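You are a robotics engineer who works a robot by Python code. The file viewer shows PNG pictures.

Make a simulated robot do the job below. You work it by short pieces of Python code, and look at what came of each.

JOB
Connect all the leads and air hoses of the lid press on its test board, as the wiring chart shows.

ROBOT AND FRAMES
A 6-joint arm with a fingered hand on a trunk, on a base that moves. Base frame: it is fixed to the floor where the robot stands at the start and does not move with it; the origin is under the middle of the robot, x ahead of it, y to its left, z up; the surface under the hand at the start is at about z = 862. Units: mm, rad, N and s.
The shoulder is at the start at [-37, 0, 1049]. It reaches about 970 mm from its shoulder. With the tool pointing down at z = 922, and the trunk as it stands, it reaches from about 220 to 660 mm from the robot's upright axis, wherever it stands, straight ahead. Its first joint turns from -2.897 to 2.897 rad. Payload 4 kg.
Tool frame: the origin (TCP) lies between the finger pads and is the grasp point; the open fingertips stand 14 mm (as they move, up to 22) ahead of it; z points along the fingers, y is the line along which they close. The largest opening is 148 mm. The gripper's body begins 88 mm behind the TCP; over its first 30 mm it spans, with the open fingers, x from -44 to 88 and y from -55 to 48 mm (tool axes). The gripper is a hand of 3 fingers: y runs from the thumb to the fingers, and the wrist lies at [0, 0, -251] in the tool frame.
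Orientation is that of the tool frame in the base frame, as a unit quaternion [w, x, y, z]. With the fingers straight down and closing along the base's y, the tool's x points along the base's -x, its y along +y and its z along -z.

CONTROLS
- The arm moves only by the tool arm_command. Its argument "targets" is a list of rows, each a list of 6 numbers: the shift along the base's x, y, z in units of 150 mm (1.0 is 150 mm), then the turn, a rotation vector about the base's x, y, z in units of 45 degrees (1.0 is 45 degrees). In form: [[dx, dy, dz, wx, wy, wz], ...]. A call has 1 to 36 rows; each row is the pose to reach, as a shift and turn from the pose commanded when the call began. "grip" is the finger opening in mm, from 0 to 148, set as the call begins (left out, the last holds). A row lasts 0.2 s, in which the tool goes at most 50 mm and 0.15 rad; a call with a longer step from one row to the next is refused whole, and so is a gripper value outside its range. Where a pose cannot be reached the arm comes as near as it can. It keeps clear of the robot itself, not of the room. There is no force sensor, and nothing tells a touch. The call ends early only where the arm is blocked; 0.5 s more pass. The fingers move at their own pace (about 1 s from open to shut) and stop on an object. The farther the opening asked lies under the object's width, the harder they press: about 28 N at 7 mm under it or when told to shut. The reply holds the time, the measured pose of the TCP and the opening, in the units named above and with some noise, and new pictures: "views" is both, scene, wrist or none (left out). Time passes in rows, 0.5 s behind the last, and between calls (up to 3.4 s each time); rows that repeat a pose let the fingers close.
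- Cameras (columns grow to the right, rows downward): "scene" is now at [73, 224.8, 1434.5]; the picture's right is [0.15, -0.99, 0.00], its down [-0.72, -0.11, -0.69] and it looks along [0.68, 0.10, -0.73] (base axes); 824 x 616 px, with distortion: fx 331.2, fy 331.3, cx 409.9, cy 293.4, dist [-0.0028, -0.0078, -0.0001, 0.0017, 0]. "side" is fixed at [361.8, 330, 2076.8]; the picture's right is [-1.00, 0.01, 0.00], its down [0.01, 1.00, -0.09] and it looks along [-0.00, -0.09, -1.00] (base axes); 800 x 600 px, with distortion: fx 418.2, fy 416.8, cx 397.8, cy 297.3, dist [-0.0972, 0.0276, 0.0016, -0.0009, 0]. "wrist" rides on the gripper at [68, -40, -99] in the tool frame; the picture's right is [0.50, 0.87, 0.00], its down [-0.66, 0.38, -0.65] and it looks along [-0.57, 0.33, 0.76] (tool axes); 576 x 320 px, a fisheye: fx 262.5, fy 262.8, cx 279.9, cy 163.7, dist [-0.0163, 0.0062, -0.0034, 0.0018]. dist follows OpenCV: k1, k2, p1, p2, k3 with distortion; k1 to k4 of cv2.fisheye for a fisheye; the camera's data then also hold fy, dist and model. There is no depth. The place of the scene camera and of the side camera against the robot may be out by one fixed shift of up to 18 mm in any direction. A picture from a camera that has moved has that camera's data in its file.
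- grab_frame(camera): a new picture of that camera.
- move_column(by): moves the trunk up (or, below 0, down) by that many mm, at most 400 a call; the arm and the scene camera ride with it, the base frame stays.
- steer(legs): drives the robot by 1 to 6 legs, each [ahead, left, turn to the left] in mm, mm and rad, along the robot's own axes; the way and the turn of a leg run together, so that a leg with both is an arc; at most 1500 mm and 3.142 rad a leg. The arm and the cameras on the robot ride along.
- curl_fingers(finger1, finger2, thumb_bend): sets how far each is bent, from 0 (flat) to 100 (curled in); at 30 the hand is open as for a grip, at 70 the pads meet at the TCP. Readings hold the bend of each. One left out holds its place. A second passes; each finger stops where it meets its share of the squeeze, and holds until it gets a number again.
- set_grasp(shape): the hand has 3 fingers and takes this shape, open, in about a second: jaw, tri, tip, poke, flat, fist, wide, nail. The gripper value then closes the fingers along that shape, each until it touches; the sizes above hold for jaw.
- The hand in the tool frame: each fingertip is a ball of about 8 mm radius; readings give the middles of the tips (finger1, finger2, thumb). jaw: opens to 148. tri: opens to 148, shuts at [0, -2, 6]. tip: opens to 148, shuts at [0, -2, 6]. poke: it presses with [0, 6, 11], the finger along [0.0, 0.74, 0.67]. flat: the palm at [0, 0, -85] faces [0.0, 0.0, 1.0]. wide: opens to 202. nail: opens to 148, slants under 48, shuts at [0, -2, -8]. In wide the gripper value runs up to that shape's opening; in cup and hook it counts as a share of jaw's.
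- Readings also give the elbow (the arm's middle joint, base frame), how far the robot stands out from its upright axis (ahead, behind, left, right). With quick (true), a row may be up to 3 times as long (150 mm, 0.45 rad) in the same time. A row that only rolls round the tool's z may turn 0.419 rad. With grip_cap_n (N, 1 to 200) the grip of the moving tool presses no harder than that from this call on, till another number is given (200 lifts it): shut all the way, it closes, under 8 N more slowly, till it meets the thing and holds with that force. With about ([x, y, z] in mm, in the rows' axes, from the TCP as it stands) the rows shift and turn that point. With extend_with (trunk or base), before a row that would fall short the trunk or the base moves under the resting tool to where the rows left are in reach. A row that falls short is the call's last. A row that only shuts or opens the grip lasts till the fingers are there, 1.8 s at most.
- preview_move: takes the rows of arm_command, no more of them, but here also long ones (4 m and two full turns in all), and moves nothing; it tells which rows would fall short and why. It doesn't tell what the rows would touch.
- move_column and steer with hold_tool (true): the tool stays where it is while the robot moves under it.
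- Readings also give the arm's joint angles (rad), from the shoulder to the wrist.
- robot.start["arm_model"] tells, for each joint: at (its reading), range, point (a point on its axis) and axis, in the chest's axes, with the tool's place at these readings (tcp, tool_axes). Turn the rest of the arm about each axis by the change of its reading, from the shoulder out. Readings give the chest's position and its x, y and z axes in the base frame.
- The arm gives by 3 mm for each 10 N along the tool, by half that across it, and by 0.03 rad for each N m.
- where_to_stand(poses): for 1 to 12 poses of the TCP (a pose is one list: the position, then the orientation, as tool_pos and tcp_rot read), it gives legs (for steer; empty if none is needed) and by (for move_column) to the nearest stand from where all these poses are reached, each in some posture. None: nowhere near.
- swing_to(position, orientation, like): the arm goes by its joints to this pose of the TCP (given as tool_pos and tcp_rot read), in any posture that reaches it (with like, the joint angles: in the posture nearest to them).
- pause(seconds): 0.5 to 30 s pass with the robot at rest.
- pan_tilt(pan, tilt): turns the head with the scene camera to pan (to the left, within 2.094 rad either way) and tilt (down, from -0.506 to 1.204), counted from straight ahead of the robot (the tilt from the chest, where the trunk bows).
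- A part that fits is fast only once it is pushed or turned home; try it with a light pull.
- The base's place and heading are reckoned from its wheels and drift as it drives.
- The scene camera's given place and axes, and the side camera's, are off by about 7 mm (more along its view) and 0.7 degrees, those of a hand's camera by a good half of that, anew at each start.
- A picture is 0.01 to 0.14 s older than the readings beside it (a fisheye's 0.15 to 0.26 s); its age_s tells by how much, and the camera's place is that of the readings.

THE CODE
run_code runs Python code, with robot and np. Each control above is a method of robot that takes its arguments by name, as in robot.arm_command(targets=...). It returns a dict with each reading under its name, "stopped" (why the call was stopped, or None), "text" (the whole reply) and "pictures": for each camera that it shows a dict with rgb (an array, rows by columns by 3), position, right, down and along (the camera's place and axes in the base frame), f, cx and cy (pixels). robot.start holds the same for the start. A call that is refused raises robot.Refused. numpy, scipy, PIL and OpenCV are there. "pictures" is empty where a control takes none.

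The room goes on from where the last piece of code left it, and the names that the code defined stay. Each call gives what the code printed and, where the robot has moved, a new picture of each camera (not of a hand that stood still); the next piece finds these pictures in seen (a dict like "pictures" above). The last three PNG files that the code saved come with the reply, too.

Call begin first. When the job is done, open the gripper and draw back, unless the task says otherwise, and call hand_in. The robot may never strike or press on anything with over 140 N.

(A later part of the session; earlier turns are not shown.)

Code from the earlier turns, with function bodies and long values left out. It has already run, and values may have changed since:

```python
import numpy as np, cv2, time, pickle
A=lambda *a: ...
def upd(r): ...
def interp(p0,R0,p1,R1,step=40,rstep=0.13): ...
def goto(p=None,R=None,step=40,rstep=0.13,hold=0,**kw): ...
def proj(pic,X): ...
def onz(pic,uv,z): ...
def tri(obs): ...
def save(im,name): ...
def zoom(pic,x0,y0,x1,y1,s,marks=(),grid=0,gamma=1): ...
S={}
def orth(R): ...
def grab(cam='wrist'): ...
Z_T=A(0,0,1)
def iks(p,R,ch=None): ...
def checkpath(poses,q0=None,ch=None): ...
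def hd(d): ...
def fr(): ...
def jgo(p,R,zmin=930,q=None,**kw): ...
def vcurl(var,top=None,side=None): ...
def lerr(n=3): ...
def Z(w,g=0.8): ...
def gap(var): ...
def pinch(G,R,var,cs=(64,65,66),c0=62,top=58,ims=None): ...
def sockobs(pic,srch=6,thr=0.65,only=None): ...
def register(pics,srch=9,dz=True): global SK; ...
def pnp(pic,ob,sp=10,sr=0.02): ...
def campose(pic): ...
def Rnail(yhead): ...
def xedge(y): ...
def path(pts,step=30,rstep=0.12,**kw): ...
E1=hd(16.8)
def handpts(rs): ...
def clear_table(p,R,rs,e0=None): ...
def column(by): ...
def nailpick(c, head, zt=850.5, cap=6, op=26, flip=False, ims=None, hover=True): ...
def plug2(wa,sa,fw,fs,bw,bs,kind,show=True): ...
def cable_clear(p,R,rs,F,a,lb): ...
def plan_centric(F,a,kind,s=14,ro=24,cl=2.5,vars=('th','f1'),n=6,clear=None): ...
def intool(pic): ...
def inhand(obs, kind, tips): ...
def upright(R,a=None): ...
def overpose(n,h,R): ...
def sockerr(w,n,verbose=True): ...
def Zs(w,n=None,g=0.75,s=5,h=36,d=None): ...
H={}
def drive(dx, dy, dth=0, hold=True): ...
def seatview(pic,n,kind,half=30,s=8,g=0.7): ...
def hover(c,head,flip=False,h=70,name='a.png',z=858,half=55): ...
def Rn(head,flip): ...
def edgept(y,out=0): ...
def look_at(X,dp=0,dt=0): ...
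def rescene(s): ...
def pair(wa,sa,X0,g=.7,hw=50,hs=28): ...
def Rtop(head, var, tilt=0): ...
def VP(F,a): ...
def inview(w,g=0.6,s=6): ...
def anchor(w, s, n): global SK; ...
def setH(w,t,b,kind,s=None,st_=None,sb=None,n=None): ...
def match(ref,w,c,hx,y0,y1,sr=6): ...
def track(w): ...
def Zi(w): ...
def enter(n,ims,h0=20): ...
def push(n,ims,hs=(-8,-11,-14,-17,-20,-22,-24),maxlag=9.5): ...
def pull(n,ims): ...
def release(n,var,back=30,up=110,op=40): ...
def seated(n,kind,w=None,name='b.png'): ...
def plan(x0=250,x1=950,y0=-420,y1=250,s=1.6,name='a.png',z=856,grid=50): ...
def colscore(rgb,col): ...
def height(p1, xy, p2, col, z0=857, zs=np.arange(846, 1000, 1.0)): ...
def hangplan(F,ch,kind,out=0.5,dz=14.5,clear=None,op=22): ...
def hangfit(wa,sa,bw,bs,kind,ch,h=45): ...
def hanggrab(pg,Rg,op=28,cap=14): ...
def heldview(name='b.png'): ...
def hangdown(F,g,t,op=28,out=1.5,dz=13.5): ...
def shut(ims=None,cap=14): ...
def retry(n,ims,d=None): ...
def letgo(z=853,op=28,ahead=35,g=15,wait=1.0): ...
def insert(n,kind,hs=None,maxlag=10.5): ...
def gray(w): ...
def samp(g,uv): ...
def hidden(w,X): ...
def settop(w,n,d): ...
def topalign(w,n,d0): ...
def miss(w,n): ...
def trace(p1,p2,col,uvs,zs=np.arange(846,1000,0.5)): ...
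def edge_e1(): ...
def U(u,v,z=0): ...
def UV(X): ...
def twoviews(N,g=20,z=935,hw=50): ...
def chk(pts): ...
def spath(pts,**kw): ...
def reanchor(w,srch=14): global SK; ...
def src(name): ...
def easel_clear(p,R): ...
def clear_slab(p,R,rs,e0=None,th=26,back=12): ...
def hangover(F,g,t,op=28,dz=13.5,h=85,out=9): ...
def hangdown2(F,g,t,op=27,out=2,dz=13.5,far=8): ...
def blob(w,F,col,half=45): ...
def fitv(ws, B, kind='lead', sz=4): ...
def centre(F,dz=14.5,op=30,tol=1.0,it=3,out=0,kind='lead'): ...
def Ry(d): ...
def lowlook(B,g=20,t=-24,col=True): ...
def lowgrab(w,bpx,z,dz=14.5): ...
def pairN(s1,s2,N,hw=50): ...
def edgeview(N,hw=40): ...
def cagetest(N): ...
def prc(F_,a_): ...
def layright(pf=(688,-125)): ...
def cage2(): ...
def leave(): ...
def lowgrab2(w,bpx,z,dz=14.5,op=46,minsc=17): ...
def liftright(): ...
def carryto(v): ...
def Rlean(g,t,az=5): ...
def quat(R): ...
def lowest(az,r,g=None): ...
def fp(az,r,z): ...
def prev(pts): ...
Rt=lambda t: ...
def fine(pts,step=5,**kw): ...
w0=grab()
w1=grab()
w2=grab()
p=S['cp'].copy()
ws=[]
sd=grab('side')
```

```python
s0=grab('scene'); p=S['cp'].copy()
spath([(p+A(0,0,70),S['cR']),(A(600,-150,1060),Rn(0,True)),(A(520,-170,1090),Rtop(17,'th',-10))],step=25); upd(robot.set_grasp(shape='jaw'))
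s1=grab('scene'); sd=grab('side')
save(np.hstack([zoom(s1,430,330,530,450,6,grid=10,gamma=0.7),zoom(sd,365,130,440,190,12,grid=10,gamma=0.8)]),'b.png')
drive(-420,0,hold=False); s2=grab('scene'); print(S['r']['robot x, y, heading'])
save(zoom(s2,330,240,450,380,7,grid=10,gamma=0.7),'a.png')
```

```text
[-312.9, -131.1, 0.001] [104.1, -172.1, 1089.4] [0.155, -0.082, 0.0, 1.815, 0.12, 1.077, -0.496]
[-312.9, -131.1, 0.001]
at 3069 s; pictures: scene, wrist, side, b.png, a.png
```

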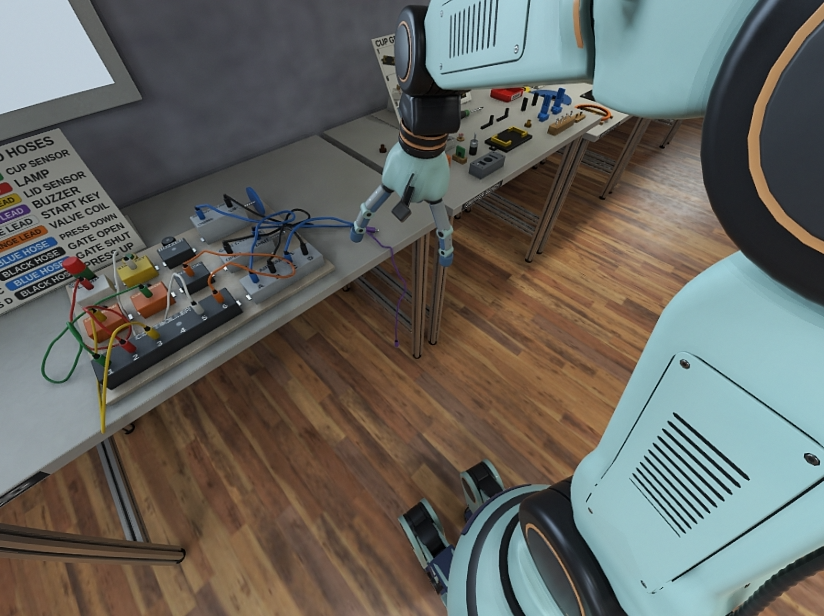

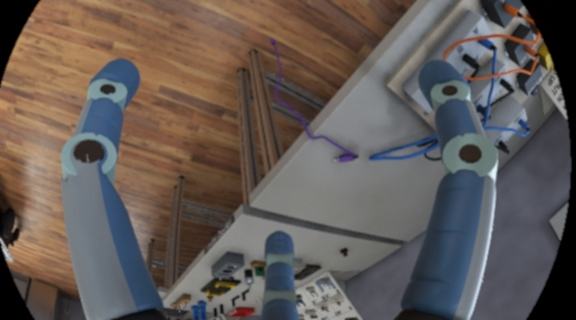

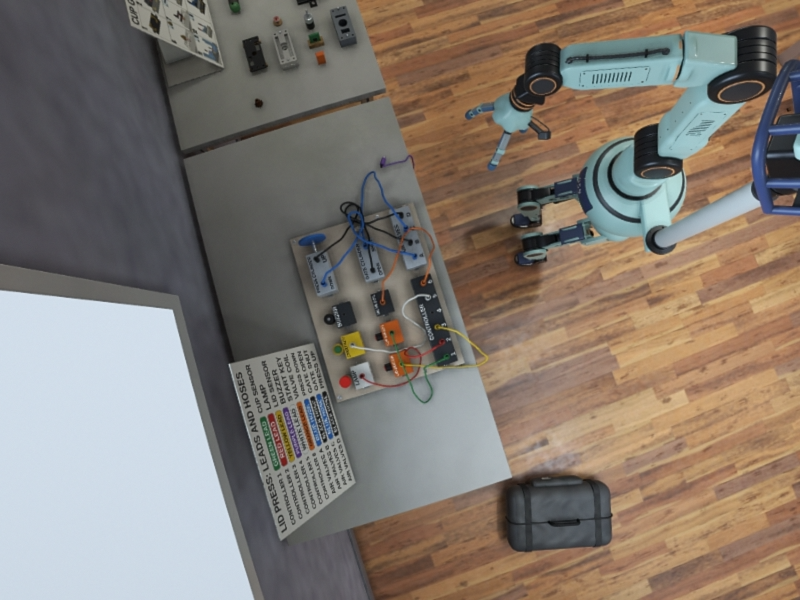

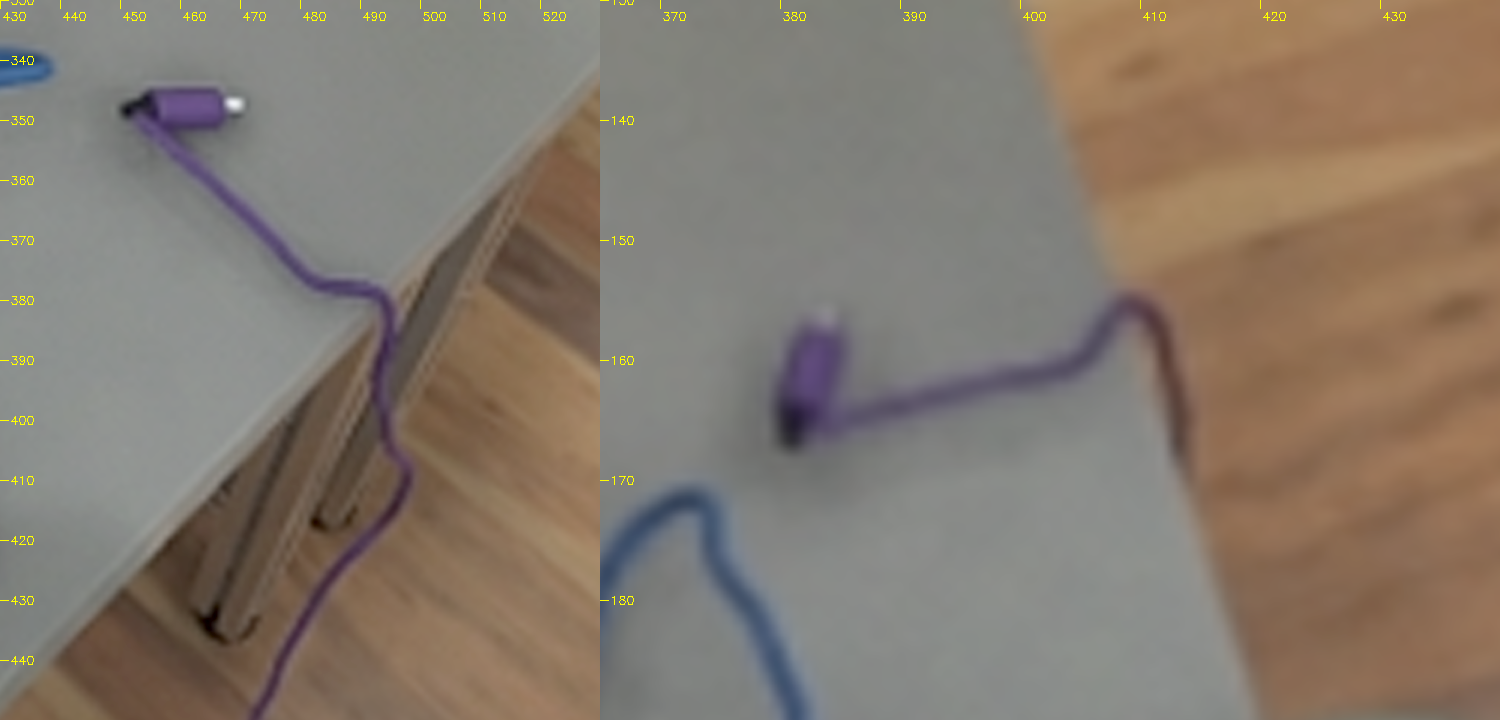

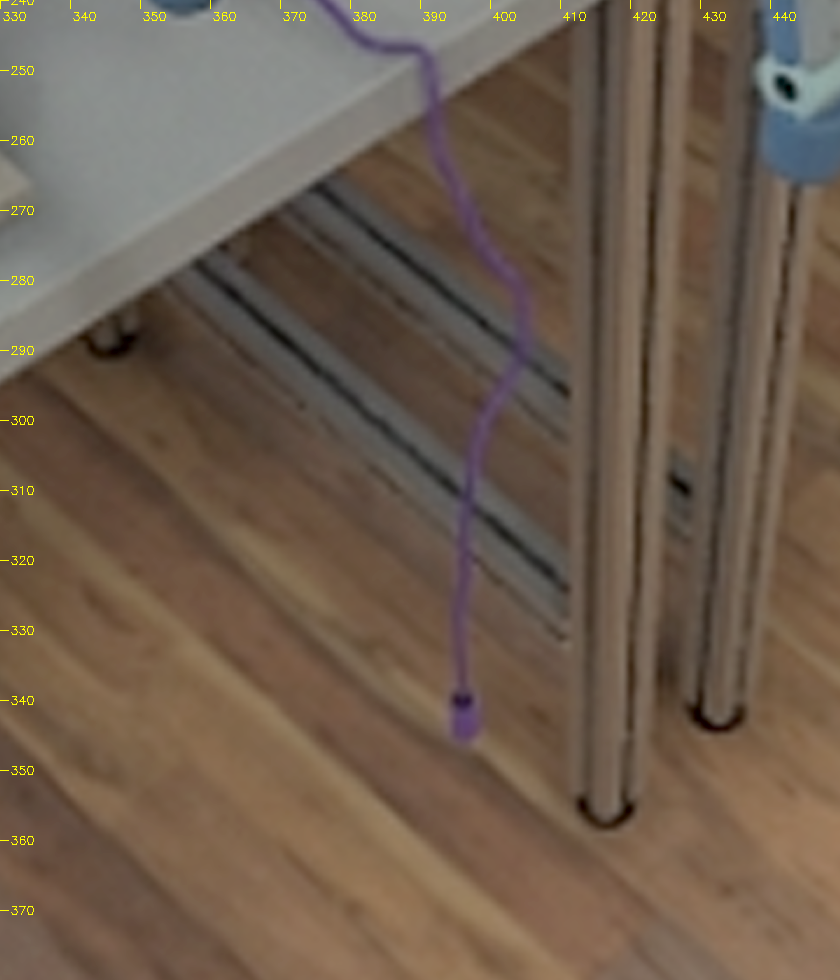

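```python
w=grab(); s2=grab('scene'); save(np.hstack([zoom(w,250,20,300,70,12,grid=10,gamma=0.7),zoom(s2,375,320,425,370,12,grid=10,gamma=0.7)]),'a.png')
r=tri([(s2,(396,340.8)),(w,(274,42.5))]); print(r,UV(r[0]))
print(UV(tri([(s2,(405,284)),(w,(276,104))])[0]), UV(tri([(s2,(390.5,248)),(w,(309,137))])[0]))
```

```text
(array([ 299.93, -228.74,  407.33]), array([1.94, 1.94])) [ -26.3 -305.7  407.3]
[ -11.5 -378.3  648.2] [   4.1 -335.8  817.5]
at 3070 s; pictures: a.png
```

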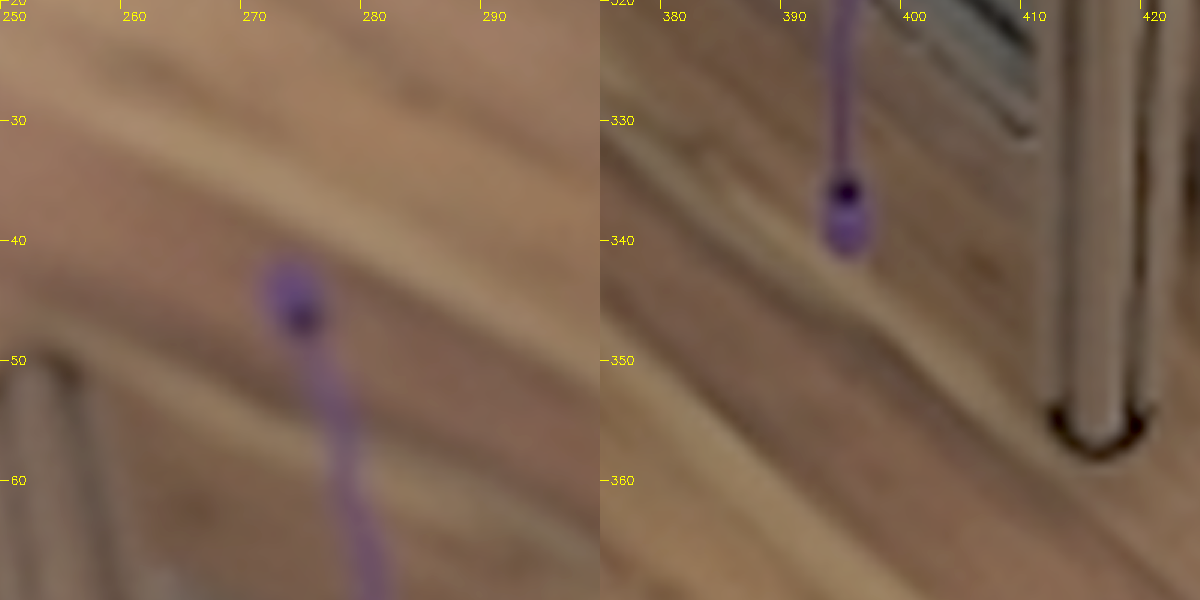

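```python
upd(robot.pause(seconds=6)); w=grab(); s2=grab('scene'); save(np.hstack([zoom(w,250,20,300,70,12,grid=10,gamma=0.7),zoom(s2,375,320,425,370,12,grid=10,gamma=0.7)]),'a.png')
sd=grab('side'); save(zoom(sd,365,130,440,190,12,grid=10,gamma=0.8),'b.png')
```

```text
at 3076 s; pictures: scene, wrist, side, a.png, b.png
```

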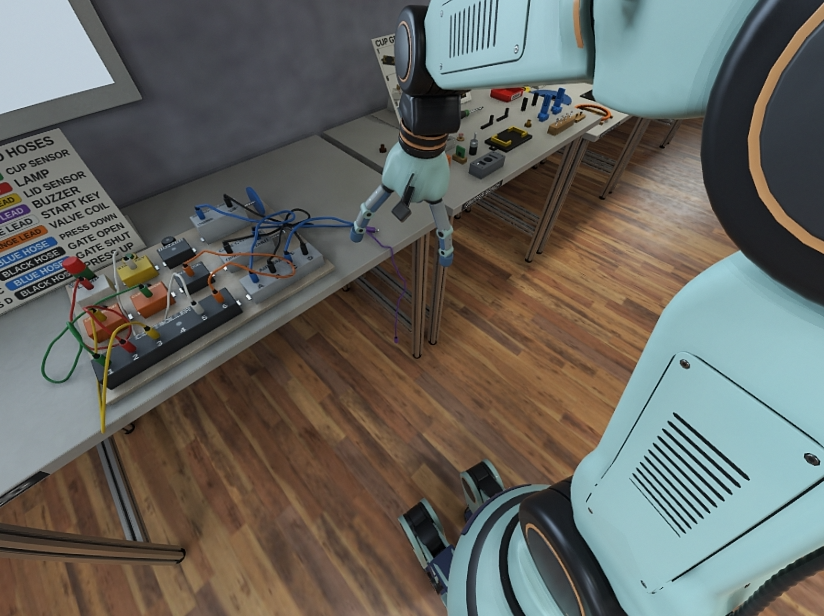

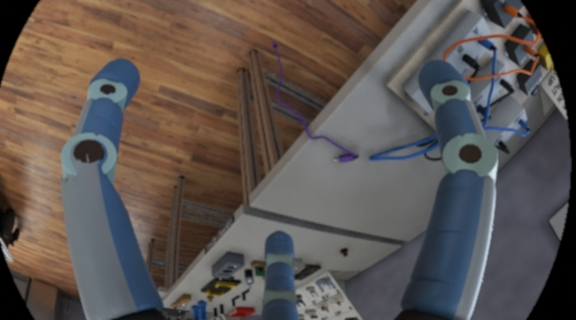

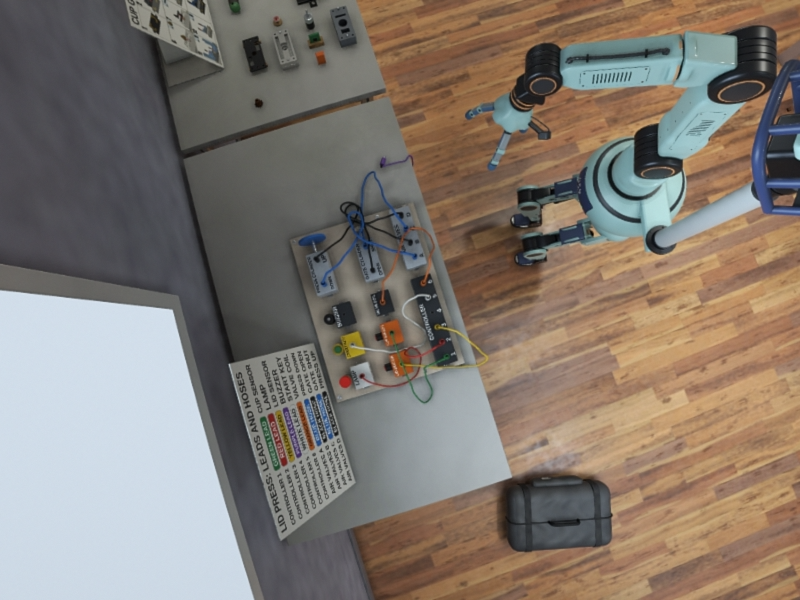

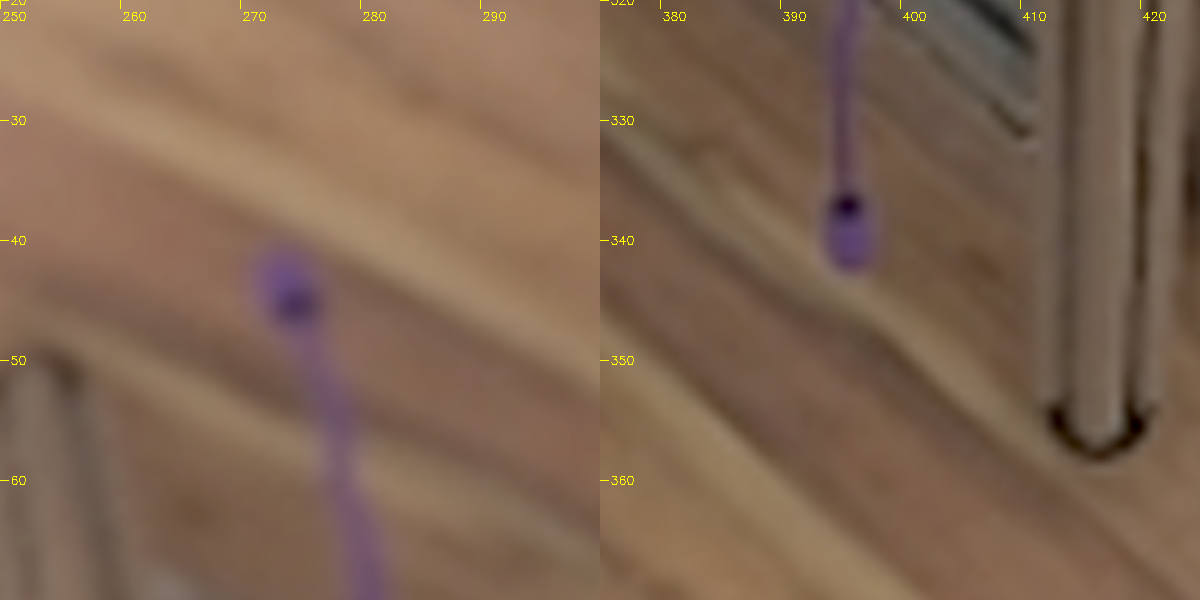

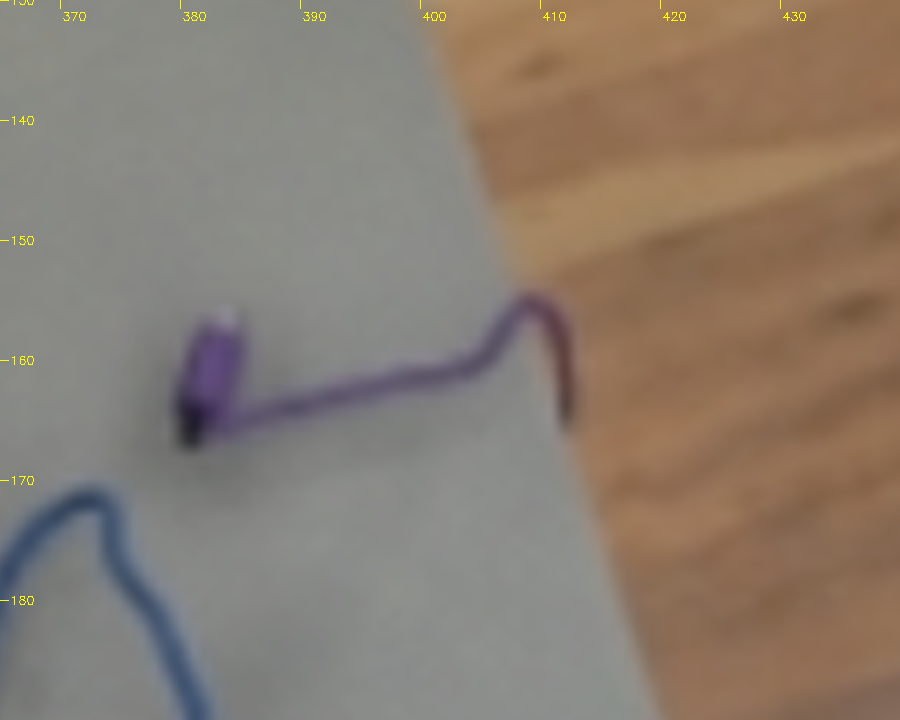

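```python
r=tri([(s2,(395.6,337.6)),(w,(274.5,44.8))]); print(r,UV(r[0])); B=r[0]
Rc=orth(A([[0.9702, 0, -0.2422], [0, 1, 0.0], [0.2422, 0, 0.9702]]).T)
for dx,dy in ((620,0),(680,0),(720,0),(750,0),(680,-100),(720,-100)):
    bb=A(B[0]-dx,B[1]-dy); ch_=(A(bb[0]-45,bb[1],858.3),Rc); out=[]
    for t in (-20,-26,-32):
        R_=Rtop(15,'th',t)
        for o,dz in ((0,0),(55,25)):
            q=iks(B+A(0,0,-10+dz)-o*E1-R_@(6*Z_T),R_,ch_); out.append('--' if not q else '%.2f/%.2f/%.2f'%(q[0][2],q[0][3],q[0][4]))
    print(dx,dy,out)
```

```text
(array([ 296.  , -227.76,  435.17]), array([3.41, 3.41])) [ -29.8 -303.6  435.2]
620 0 ['1.49/0.69/0.17', '1.73/1.41/0.13', '1.57/-1.30/-0.15', '1.81/-0.85/-0.23', '1.64/-0.72/-0.28', '1.87/-0.59/-0.38']
680 0 ['1.19/0.33/0.34', '1.49/0.60/0.22', '1.30/0.82/0.20', '1.57/1.52/0.16', '1.39/-1.34/-0.18', '1.64/-0.90/-0.26']
720 0 ['0.93/0.23/0.48', '1.29/0.39/0.33', '1.08/0.49/0.31', '1.40/0.93/0.20', '1.18/1.12/0.20', '1.48/-1.31/-0.21']
750 0 ['0.66/0.18/0.64', '1.13/0.30/0.42', '0.86/0.35/0.42', '1.24/0.64/0.27', '1.00/0.73/0.26', '1.34/1.40/0.20']
680 -100 ['1.12/0.48/0.42', '1.41/0.73/0.33', '1.23/0.90/0.31', '1.50/1.29/0.28', '1.31/1.49/0.29', '1.57/-1.33/-0.34']
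720 -100 ['0.85/0.35/0.57', '1.22/0.53/0.42', '0.99/0.62/0.41', '1.32/0.95/0.32', '1.10/1.08/0.32', '1.40/1.50/0.32']
at 3076 s; pictures: none, as the robot has not moved
```

```python
B=A(305,-228,430)
b=S['r']['robot x, y, heading']; drive(-450-b[0],-135-b[1],hold=False); goto(grip=90,hold=1)
R=Rtop(15,'th',-30); R2=Rtop(15,'th',-14)
spath([(A(90,-200,900),R2)],step=30)
column(S['r']['trunk travel left (down, up)'][0])
pg=B+A(0,0,-10)-R@(6*Z_T)
pts=[(A(150,-240,720),Rtop(15,'th',-18)),(pg-110*E1+A(0,0,110),Rtop(15,'th',-24)),(pg-70*E1+A(0,0,30),R)]
ps=[];a_=(S['cp'],S['cR'])
for b_ in pts: ps+=interp(*a_,*b_,step=25); a_=b_
ok,m,dq,qs=checkpath(ps); print(ok,m,dq); print(qs[::2].round(2))
fine(pts,step=18); goto(hold=3); w=grab(); c=proj(w,B)[0]; x,y=int(c[0]),int(c[1]); save(zoom(w,x-60,y-60,x+60,y+60,6,grid=10,gamma=0.7),'a.png')
```

```text
[-442.2, -134.7, 0.003] [-33.1, -177.9, 1090.4] [0.155, -0.082, 0.0, 1.815, 0.12, 1.079, -0.496]
[-486.0, -137.7, 858.3] [0.0, 316.0]
True 0.9577289430888098 0.11175571400466855
[[ 0.19  0.07  1.52  0.17  1.1  -0.5 ]
 [ 0.21  0.13  1.57  0.2   0.98 -0.55]
 [ 0.22  0.2   1.6   0.24  0.87 -0.6 ]
 [ 0.24  0.28  1.61  0.28  0.77 -0.66]
 [ 0.25  0.38  1.6   0.33  0.67 -0.73]
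 [ 0.25  0.46  1.6   0.41  0.57 -0.81]
 [ 0.26  0.56  1.58  0.52  0.49 -0.92]
 [ 0.26  0.66  1.55  0.64  0.42 -1.06]
 [ 0.26  0.77  1.49  0.79  0.37 -1.21]
 [ 0.25  0.88  1.42  1.01  0.33 -1.41]
 [ 0.24  1.    1.32  1.22  0.31 -1.62]]
fine True 0.951 0.09 [ 0.24  1.    1.32  1.22  0.31 -1.62]
at 3092 s; pictures: scene, wrist, side, a.png
```

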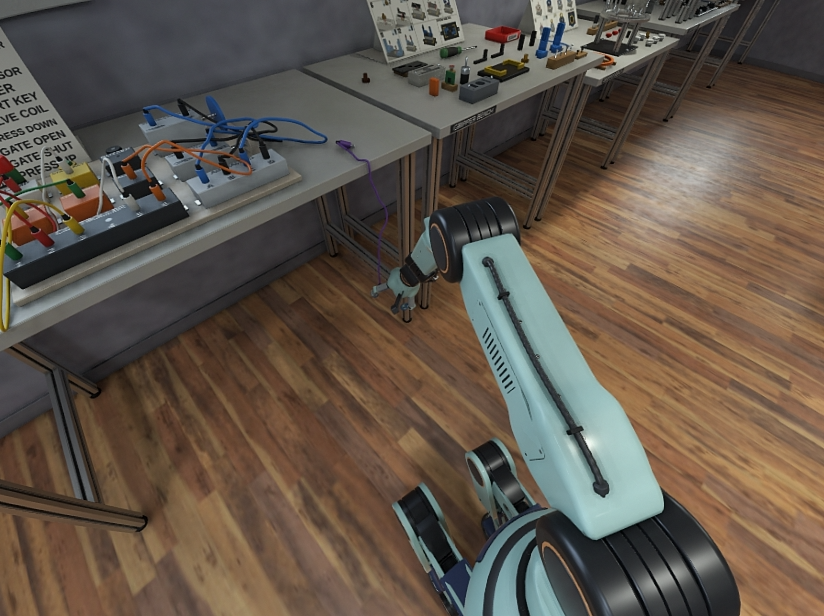

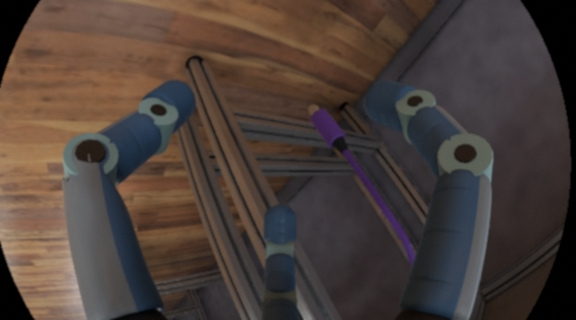

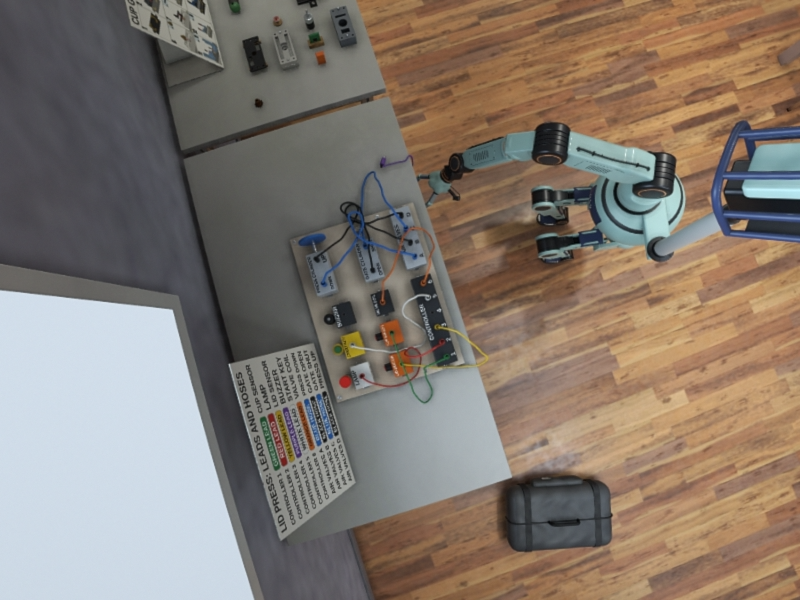

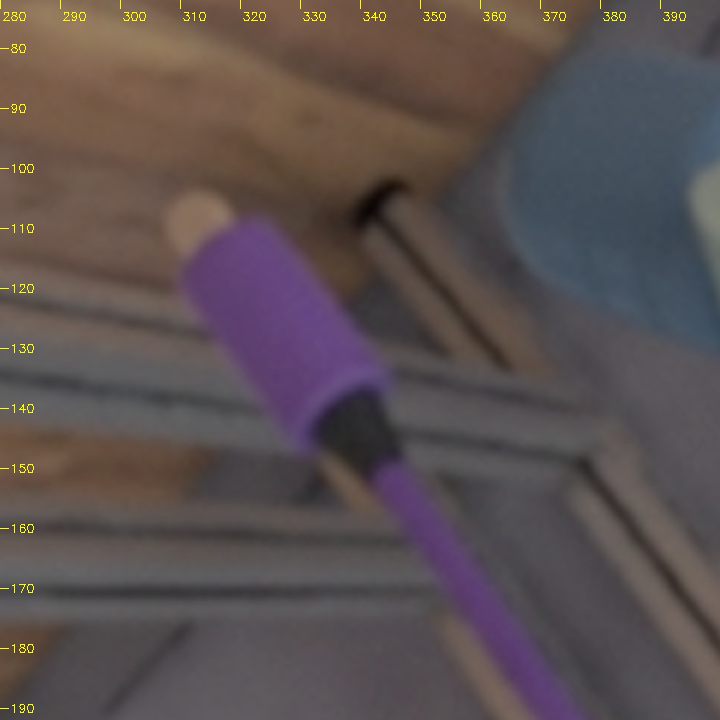

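```python
for z in (415,425,435): print(z,fitv([w],onz(w,(337,141),z)))
F,a,sc=fitv([w],onz(w,(337,141),427)); F=lowgrab2(w,(337,141),F[2]+25,dz=15,op=50,minsc=15)
```

```text
415 (array([ 363.9 , -241.09,  373.15]), array([ 0.01,  0.01, -1.  ]), np.float32(17.618135))
425 (array([ 311.39, -234.35,  401.54]), array([-0.  , -0.02, -1.  ]), np.float32(24.192966))
435 (array([ 297.56, -232.27,  411.74]), array([ 0., -0., -1.]), np.float32(27.861938))
[ 298.17 -232.37  411.3 ] 28 [ -29.  -308.6  411.3]
clear 173.5
30 [ 297.64 -231.75  411.36] 23 tool [ 0.47 26.94 23.45]
12 [ 298.27 -232.26  410.9 ] 21 tool [ 0.67 10.61 11.96]
4 [ 297.85 -232.81  409.87] 22 tool [-0.18  2.98  6.24]
0 [ 298.52 -233.59  410.18] 22 tool [-0.48  0.12  7.47]
0 [ 298.58 -233.2   409.93] 21 tool [0.15 0.22 6.31]
r [13.56 13.3  10.9 ] z [5.9 5.7 4.7] bend [67.0, 67.0, 68.0] world z [428.51 428.69 420.9 ]
r [14.11 13.24 10.3 ] z [4.9 5.7 5.9] bend [68.0, 68.0, 68.0] world z [429.23 428.19 420.06]
r 12.5512
at 3103 s; pictures: scene, wrist, side, a.png, b.png
```

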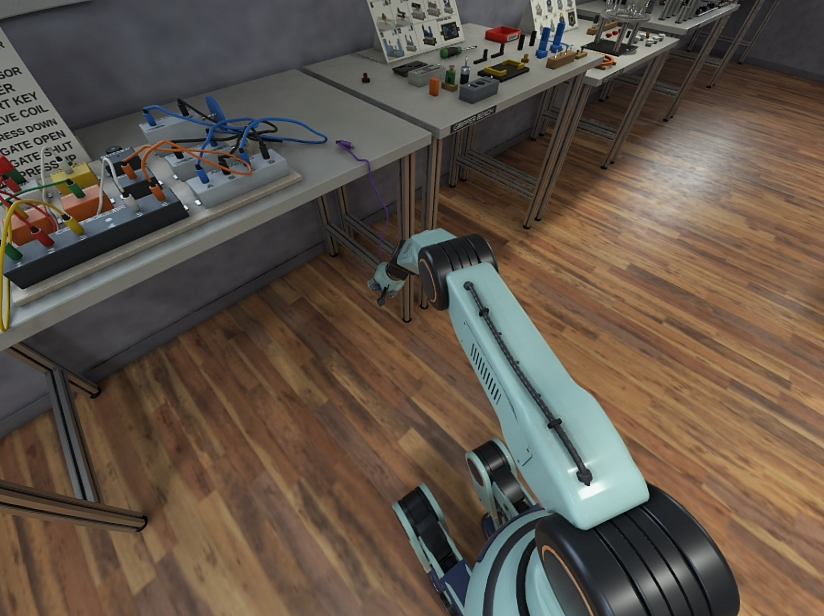

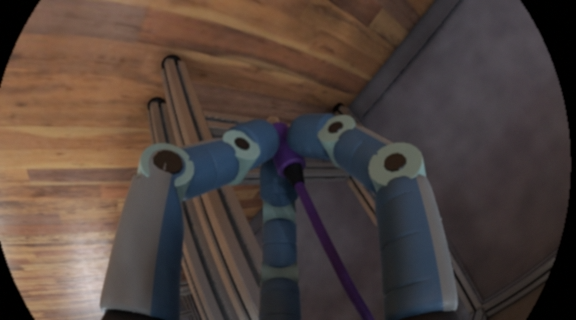

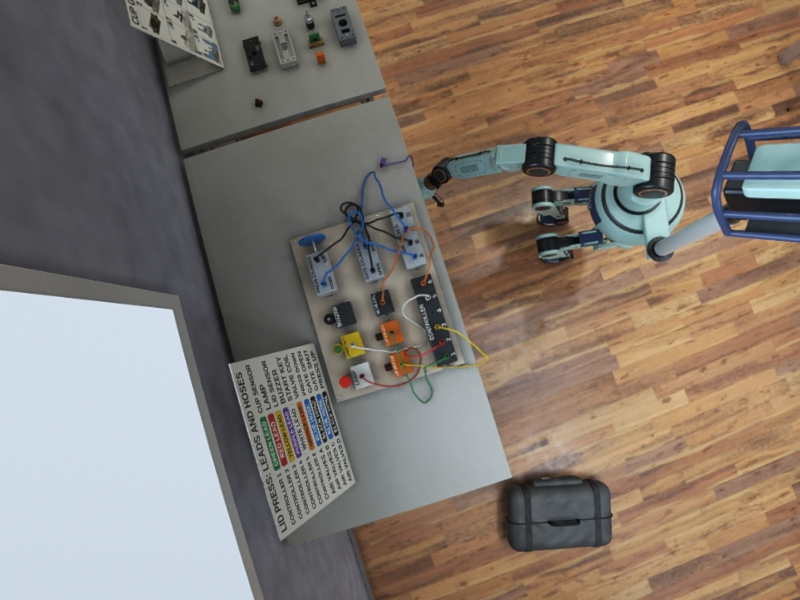

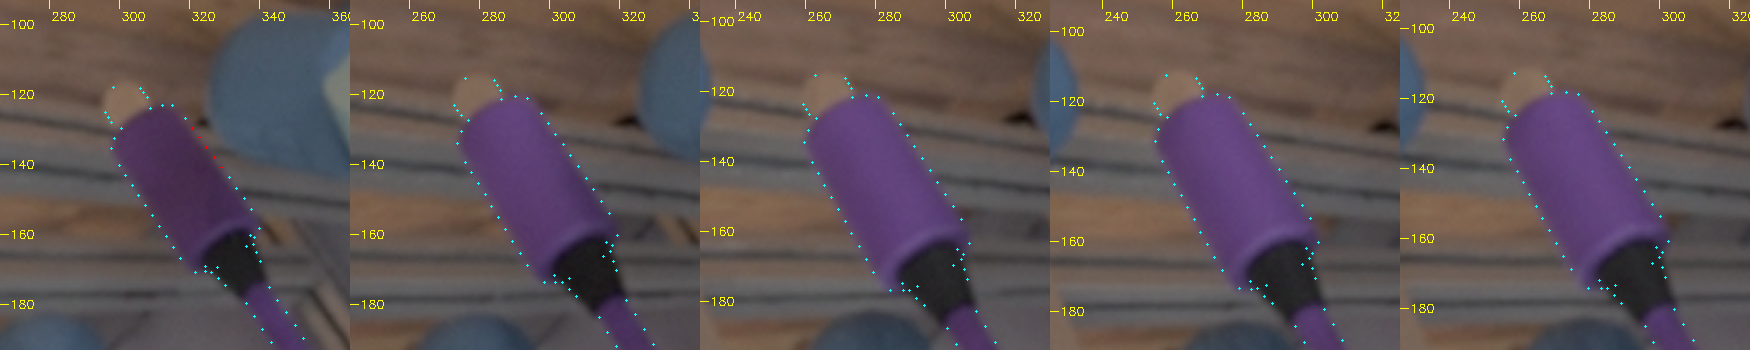

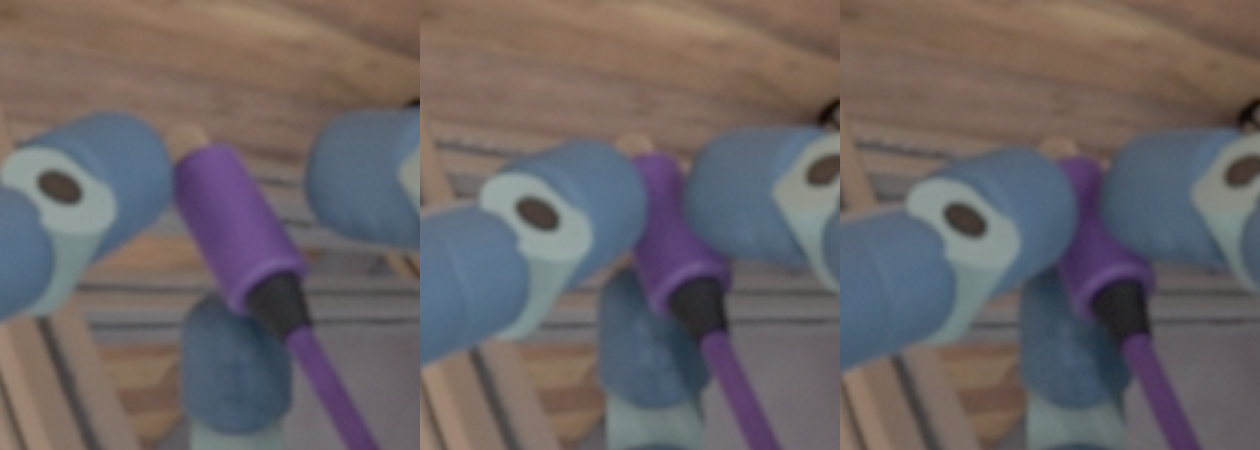

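```python
v0=UV(S['p'])[1]; print(UV(S['p']),S['r']['joint angles']); w_ref=grab()
pts=[(U(-50,v0+5,470),Rtop(15,'th',-27)),(U(-80,v0+10,560),Rtop(15,'th',-22)),(U(-110,v0+10,700),Rtop(15,'th',-16)),(U(-120,v0+5,880),Rtop(15,'th',-12)),(U(-90,v0,1000),Rtop(15,'th',-12))]
fine(pts,step=14); goto(hold=2); fr()
w=grab(); save(np.hstack([inview(w_ref),inview(w)]),'a.png')
```

```text
[ -32.2 -309.6  430.3] [0.195, 1.187, 0.0, 0.939, 0.74, 0.389, -1.075]
fine False -9 9 [ 0.24  0.6   0.52  0.15  1.6  -0.47]
Traceback (most recent call last):
  File "code398", line 3, in <module>
    fine(pts,step=14); goto(hold=2); fr()
    ~~~~^^^^^^^^^^^^^
  File "code382", line 5, in fine
    if not(ok and m>0.012 and dq<0.22): raise Stop()
                                        ^^^^^^^^^^^^
Stop
at 3104 s; pictures: none, as the robot has not moved
```

```python
pts=[(U(-50,v0+5,470),Rtop(15,'th',-27)),(U(-80,v0+10,560),Rtop(15,'th',-22)),(U(-110,v0+10,700),Rtop(15,'th',-17)),(U(-120,v0+5,850),Rtop(15,'th',-15))]
fine(pts,step=14); goto(hold=2); fr()
column(S['r']['trunk travel left (down, up)'][1]-118)
b=S['r']['robot x, y, heading']; drive(-250-b[0],-180-b[1],hold=True)
fine([(U(-95,v0,980),Rtop(15,'th',-12))],step=14); goto(hold=2); fr()
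w=grab(); save(np.hstack([inview(w_ref),inview(w)]),'a.png')
```

```text
fine True 0.827 0.05 [ 0.25  0.47  1.03  0.2   1.18 -0.55]
r [14.11 13.24  9.4 ] z [4.9 5.7 4.1] bend [68.0, 68.0, 68.0] world z [845.62 844.71 842.29]
[-512.0, -138.3, 1053.1] [-198.0, 118.0]
[-254.9, -181.4, 0.005] [208.6, -254.4, 848.2] [0.209, 0.344, 0.0, 2.014, 0.405, 0.403, -0.819]
fine True 0.566 0.04 [ 0.19  0.2   1.77  0.17  0.81 -0.55]
r [14.11 13.61  9.4 ] z [4.9 5.2 4.1] bend [68.0, 68.0, 68.0] world z [977.53 976.9  974.9 ]
at 3124 s; pictures: scene, wrist, side, a.png
```

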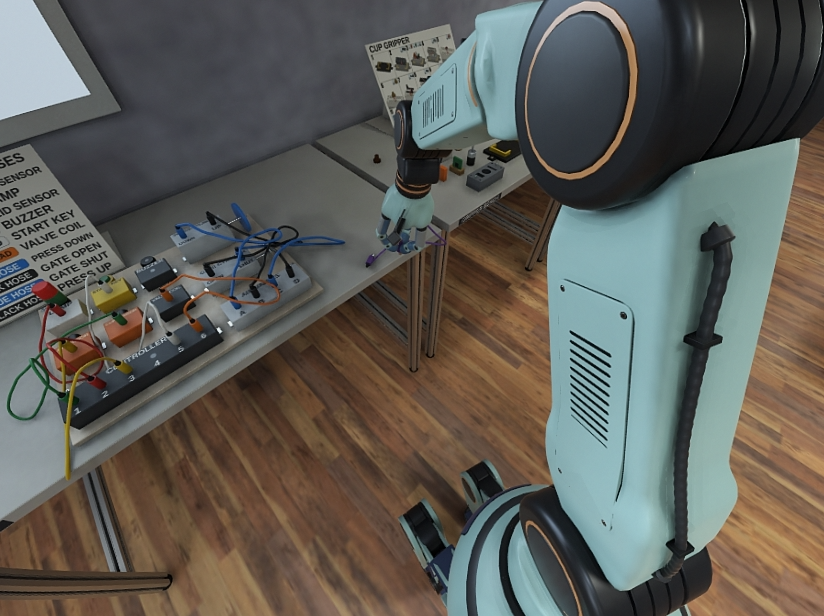

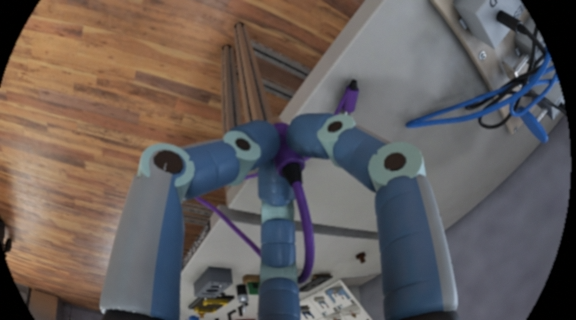

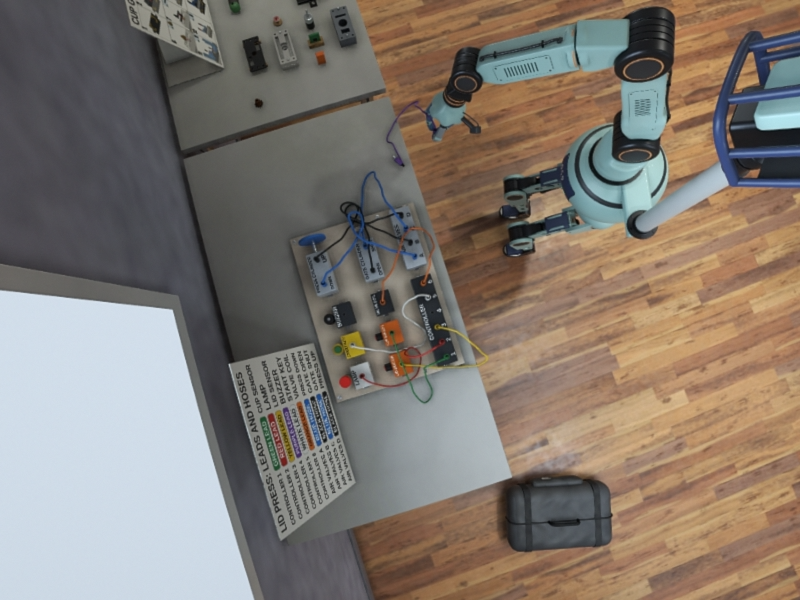

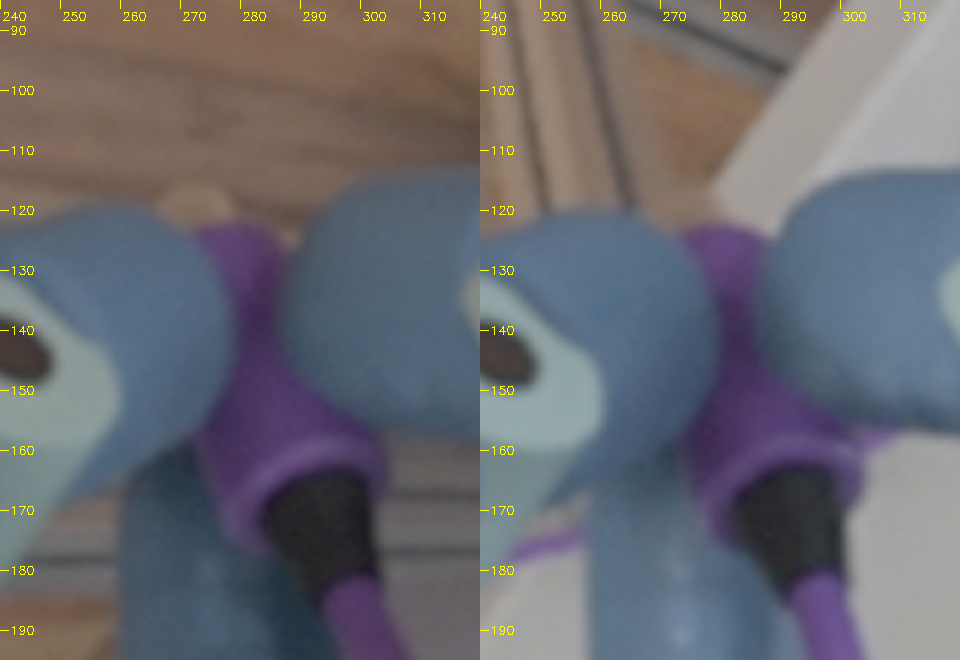

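```python
fine([(U(-30,v0,1060),Rtop(15,'th',-12))],step=14)
b=S['r']['robot x, y, heading']; drive(-40-b[0],-165-b[1],hold=True)
fine([(U(90,-300,1080),Rtop(15,'th',-12)),(U(200,-310,1010),Rtop(15,'th',-12)),(U(250,-315,950),Rtop(15,'th',-12))],step=14); goto(hold=3); fr()
w=grab(); save(np.hstack([inview(w_ref),inview(w)]),'a.png')
sd=grab('side'); save(zoom(sd,290,70,440,220,6,grid=20,gamma=0.8),'b.png')
print(S['r']['bend'],S['r']['fingertips'],S['r']['grip_width'])
```

```text
fine True 0.837 0.05 [ 0.14  0.28  1.4   0.12  1.1  -0.44]
[-38.9, -167.0, -0.001] [298.9, -232.5, 1059.7] [0.284, -0.257, 0.0, 2.108, 0.19, 0.944, -0.632]
fine True 0.491 0.04 [ 0.01  0.5   1.35  0.07  0.91 -0.31]
r [14.11 13.61  9.4 ] z [4.9 5.2 4.1] bend [68.0, 68.0, 68.0] world z [945.28 944.77 942.69]
[68.0, 68.0, 68.0] [[12.6, 6.4, 4.9], [-12.6, 5.4, 5.2], [0.2, -9.4, 4.1]] 11.1
at 3137 s; pictures: scene, wrist, side, a.png, b.png
```

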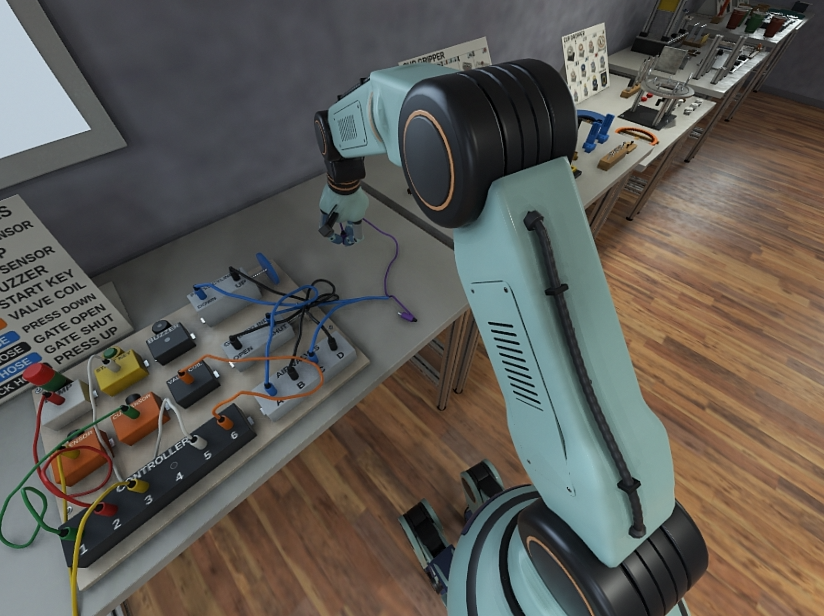

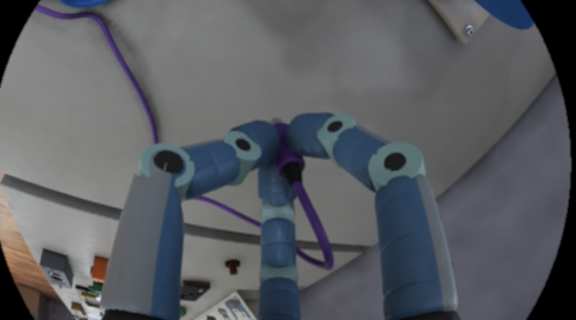

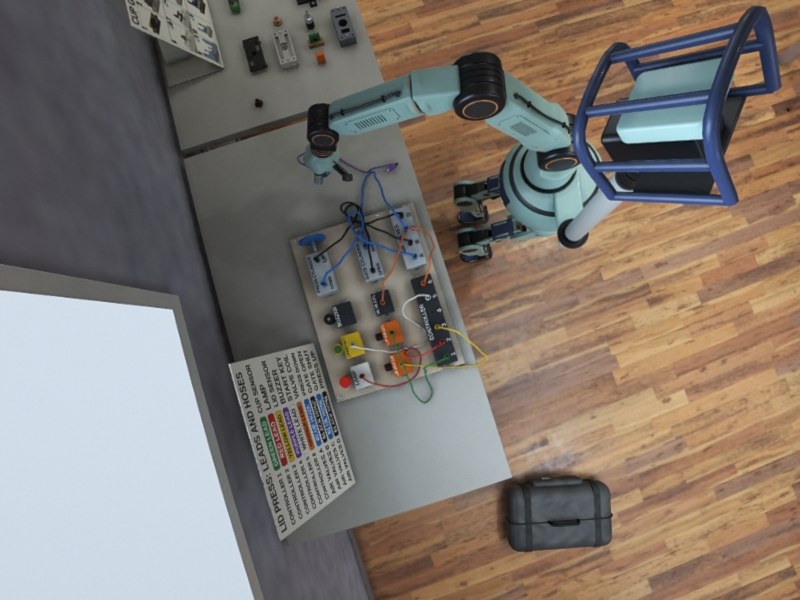

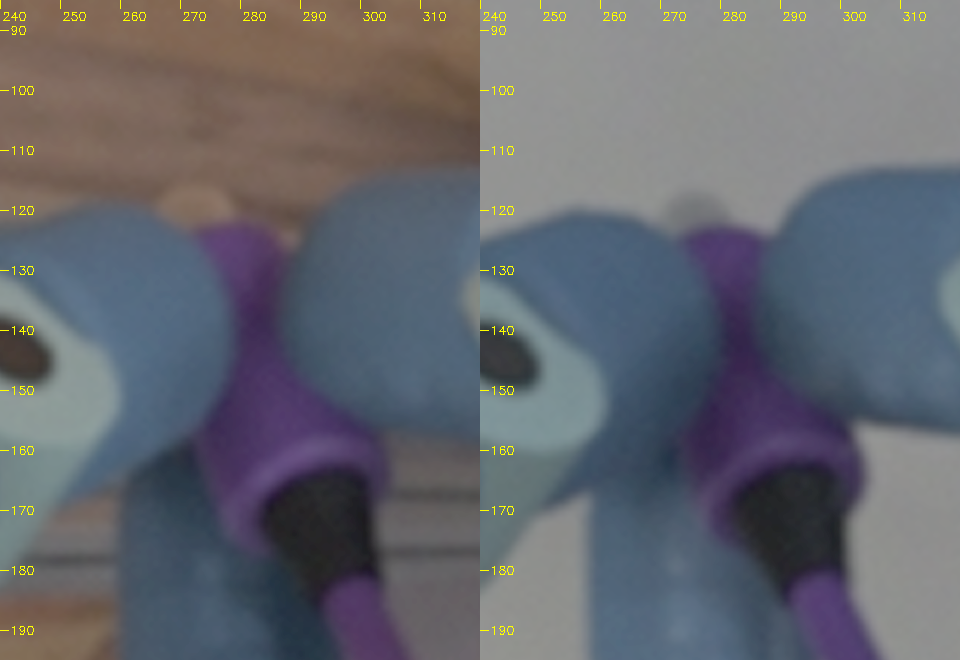

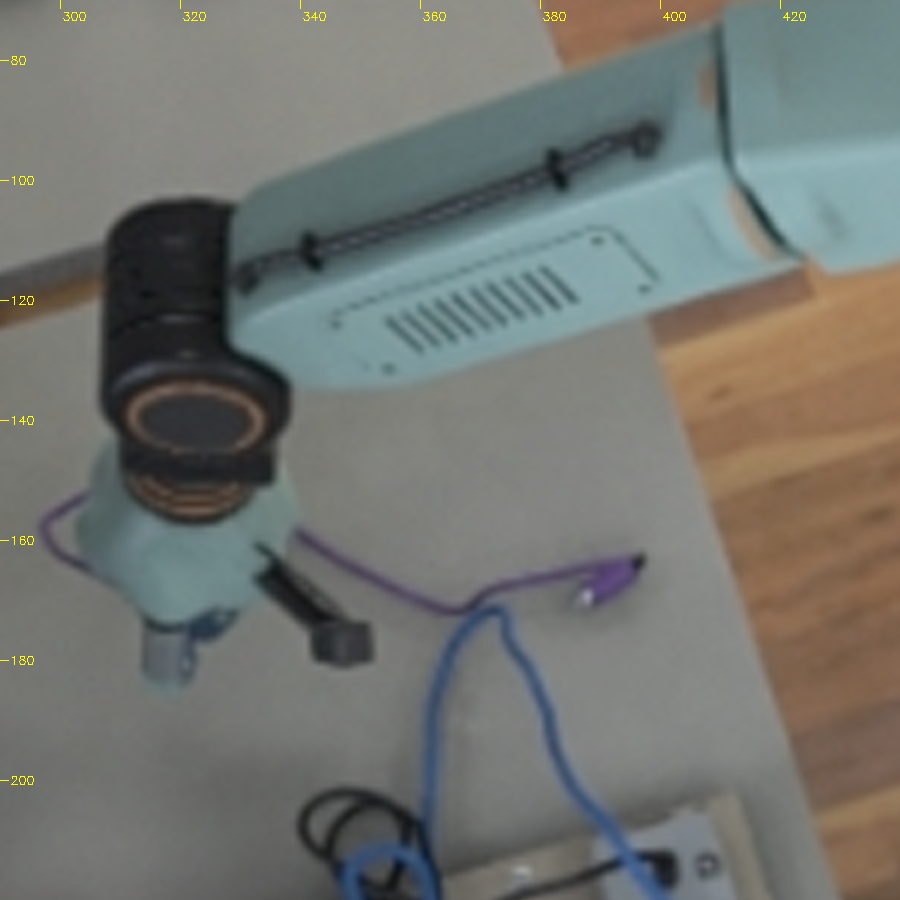

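```python
setH(w,(275.3,123.7),(289.8,167.3),'lead'); Ri=upright(S['cR']); tip=U(250,-315,852)
fine([(tip+A(0,0,15)-Ri@H['T'],Ri)],step=10); goto(hold=2); e=S['p']-S['cp']
goto(tip-e-Ri@H['T'],step=3,hold=2); print('lag',S['p']-S['cp']-e); ws=[grab()]; fr()
r=robot.curl_fingers(finger1=72,finger2=72,thumb_bend=67); upd(r); print(r['text'][:300]); fr(); ws.append(grab())
save(np.hstack([inview(w_) for w_ in ws]),'a.png')
```

```text
tip [ 0.52 -3.19 26.57] back [ 1.4   4.34 -5.76] axis [-0.03 -0.23  0.97] tilt 13.2 cost 0.7 sd [0.87 0.56 1.46]
fine True 1.121 0.02 [ 0.03  0.55  1.43  0.14  0.77 -0.37]
lag [ 1.26 -1.54 -0.77]
r [14.11 13.61  9.4 ] z [4.9 5.2 4.1] bend [68.0, 68.0, 68.0] world z [878.58 877.54 875.43]
clock: 3142.4
tool_pos: [565.5, -161.2, 880.7]
tcp_rot: [0.064, 0.604, 0.788, 0.099]
grip_width: 7.1
shape: fingers
bend: [66.0, 66.0, 67.0]
fingertips: [[13.5, 5.8, 7.0], [-13.0, 5.9, 6.7], [-0.2, -11.0, 4.2]]
joint angles: [0.026, 0.569, 0.0, 1.443, 0.134, 0.735, -0.38]
elbow: [210.8, -172.4, 1295
r [14.59 14.21 11.  ] z [7.  6.7 4.2] bend [66.0, 66.0, 67.0] world z [875.5  875.32 874.05]
at 3142 s; pictures: scene, wrist, side, a.png
```

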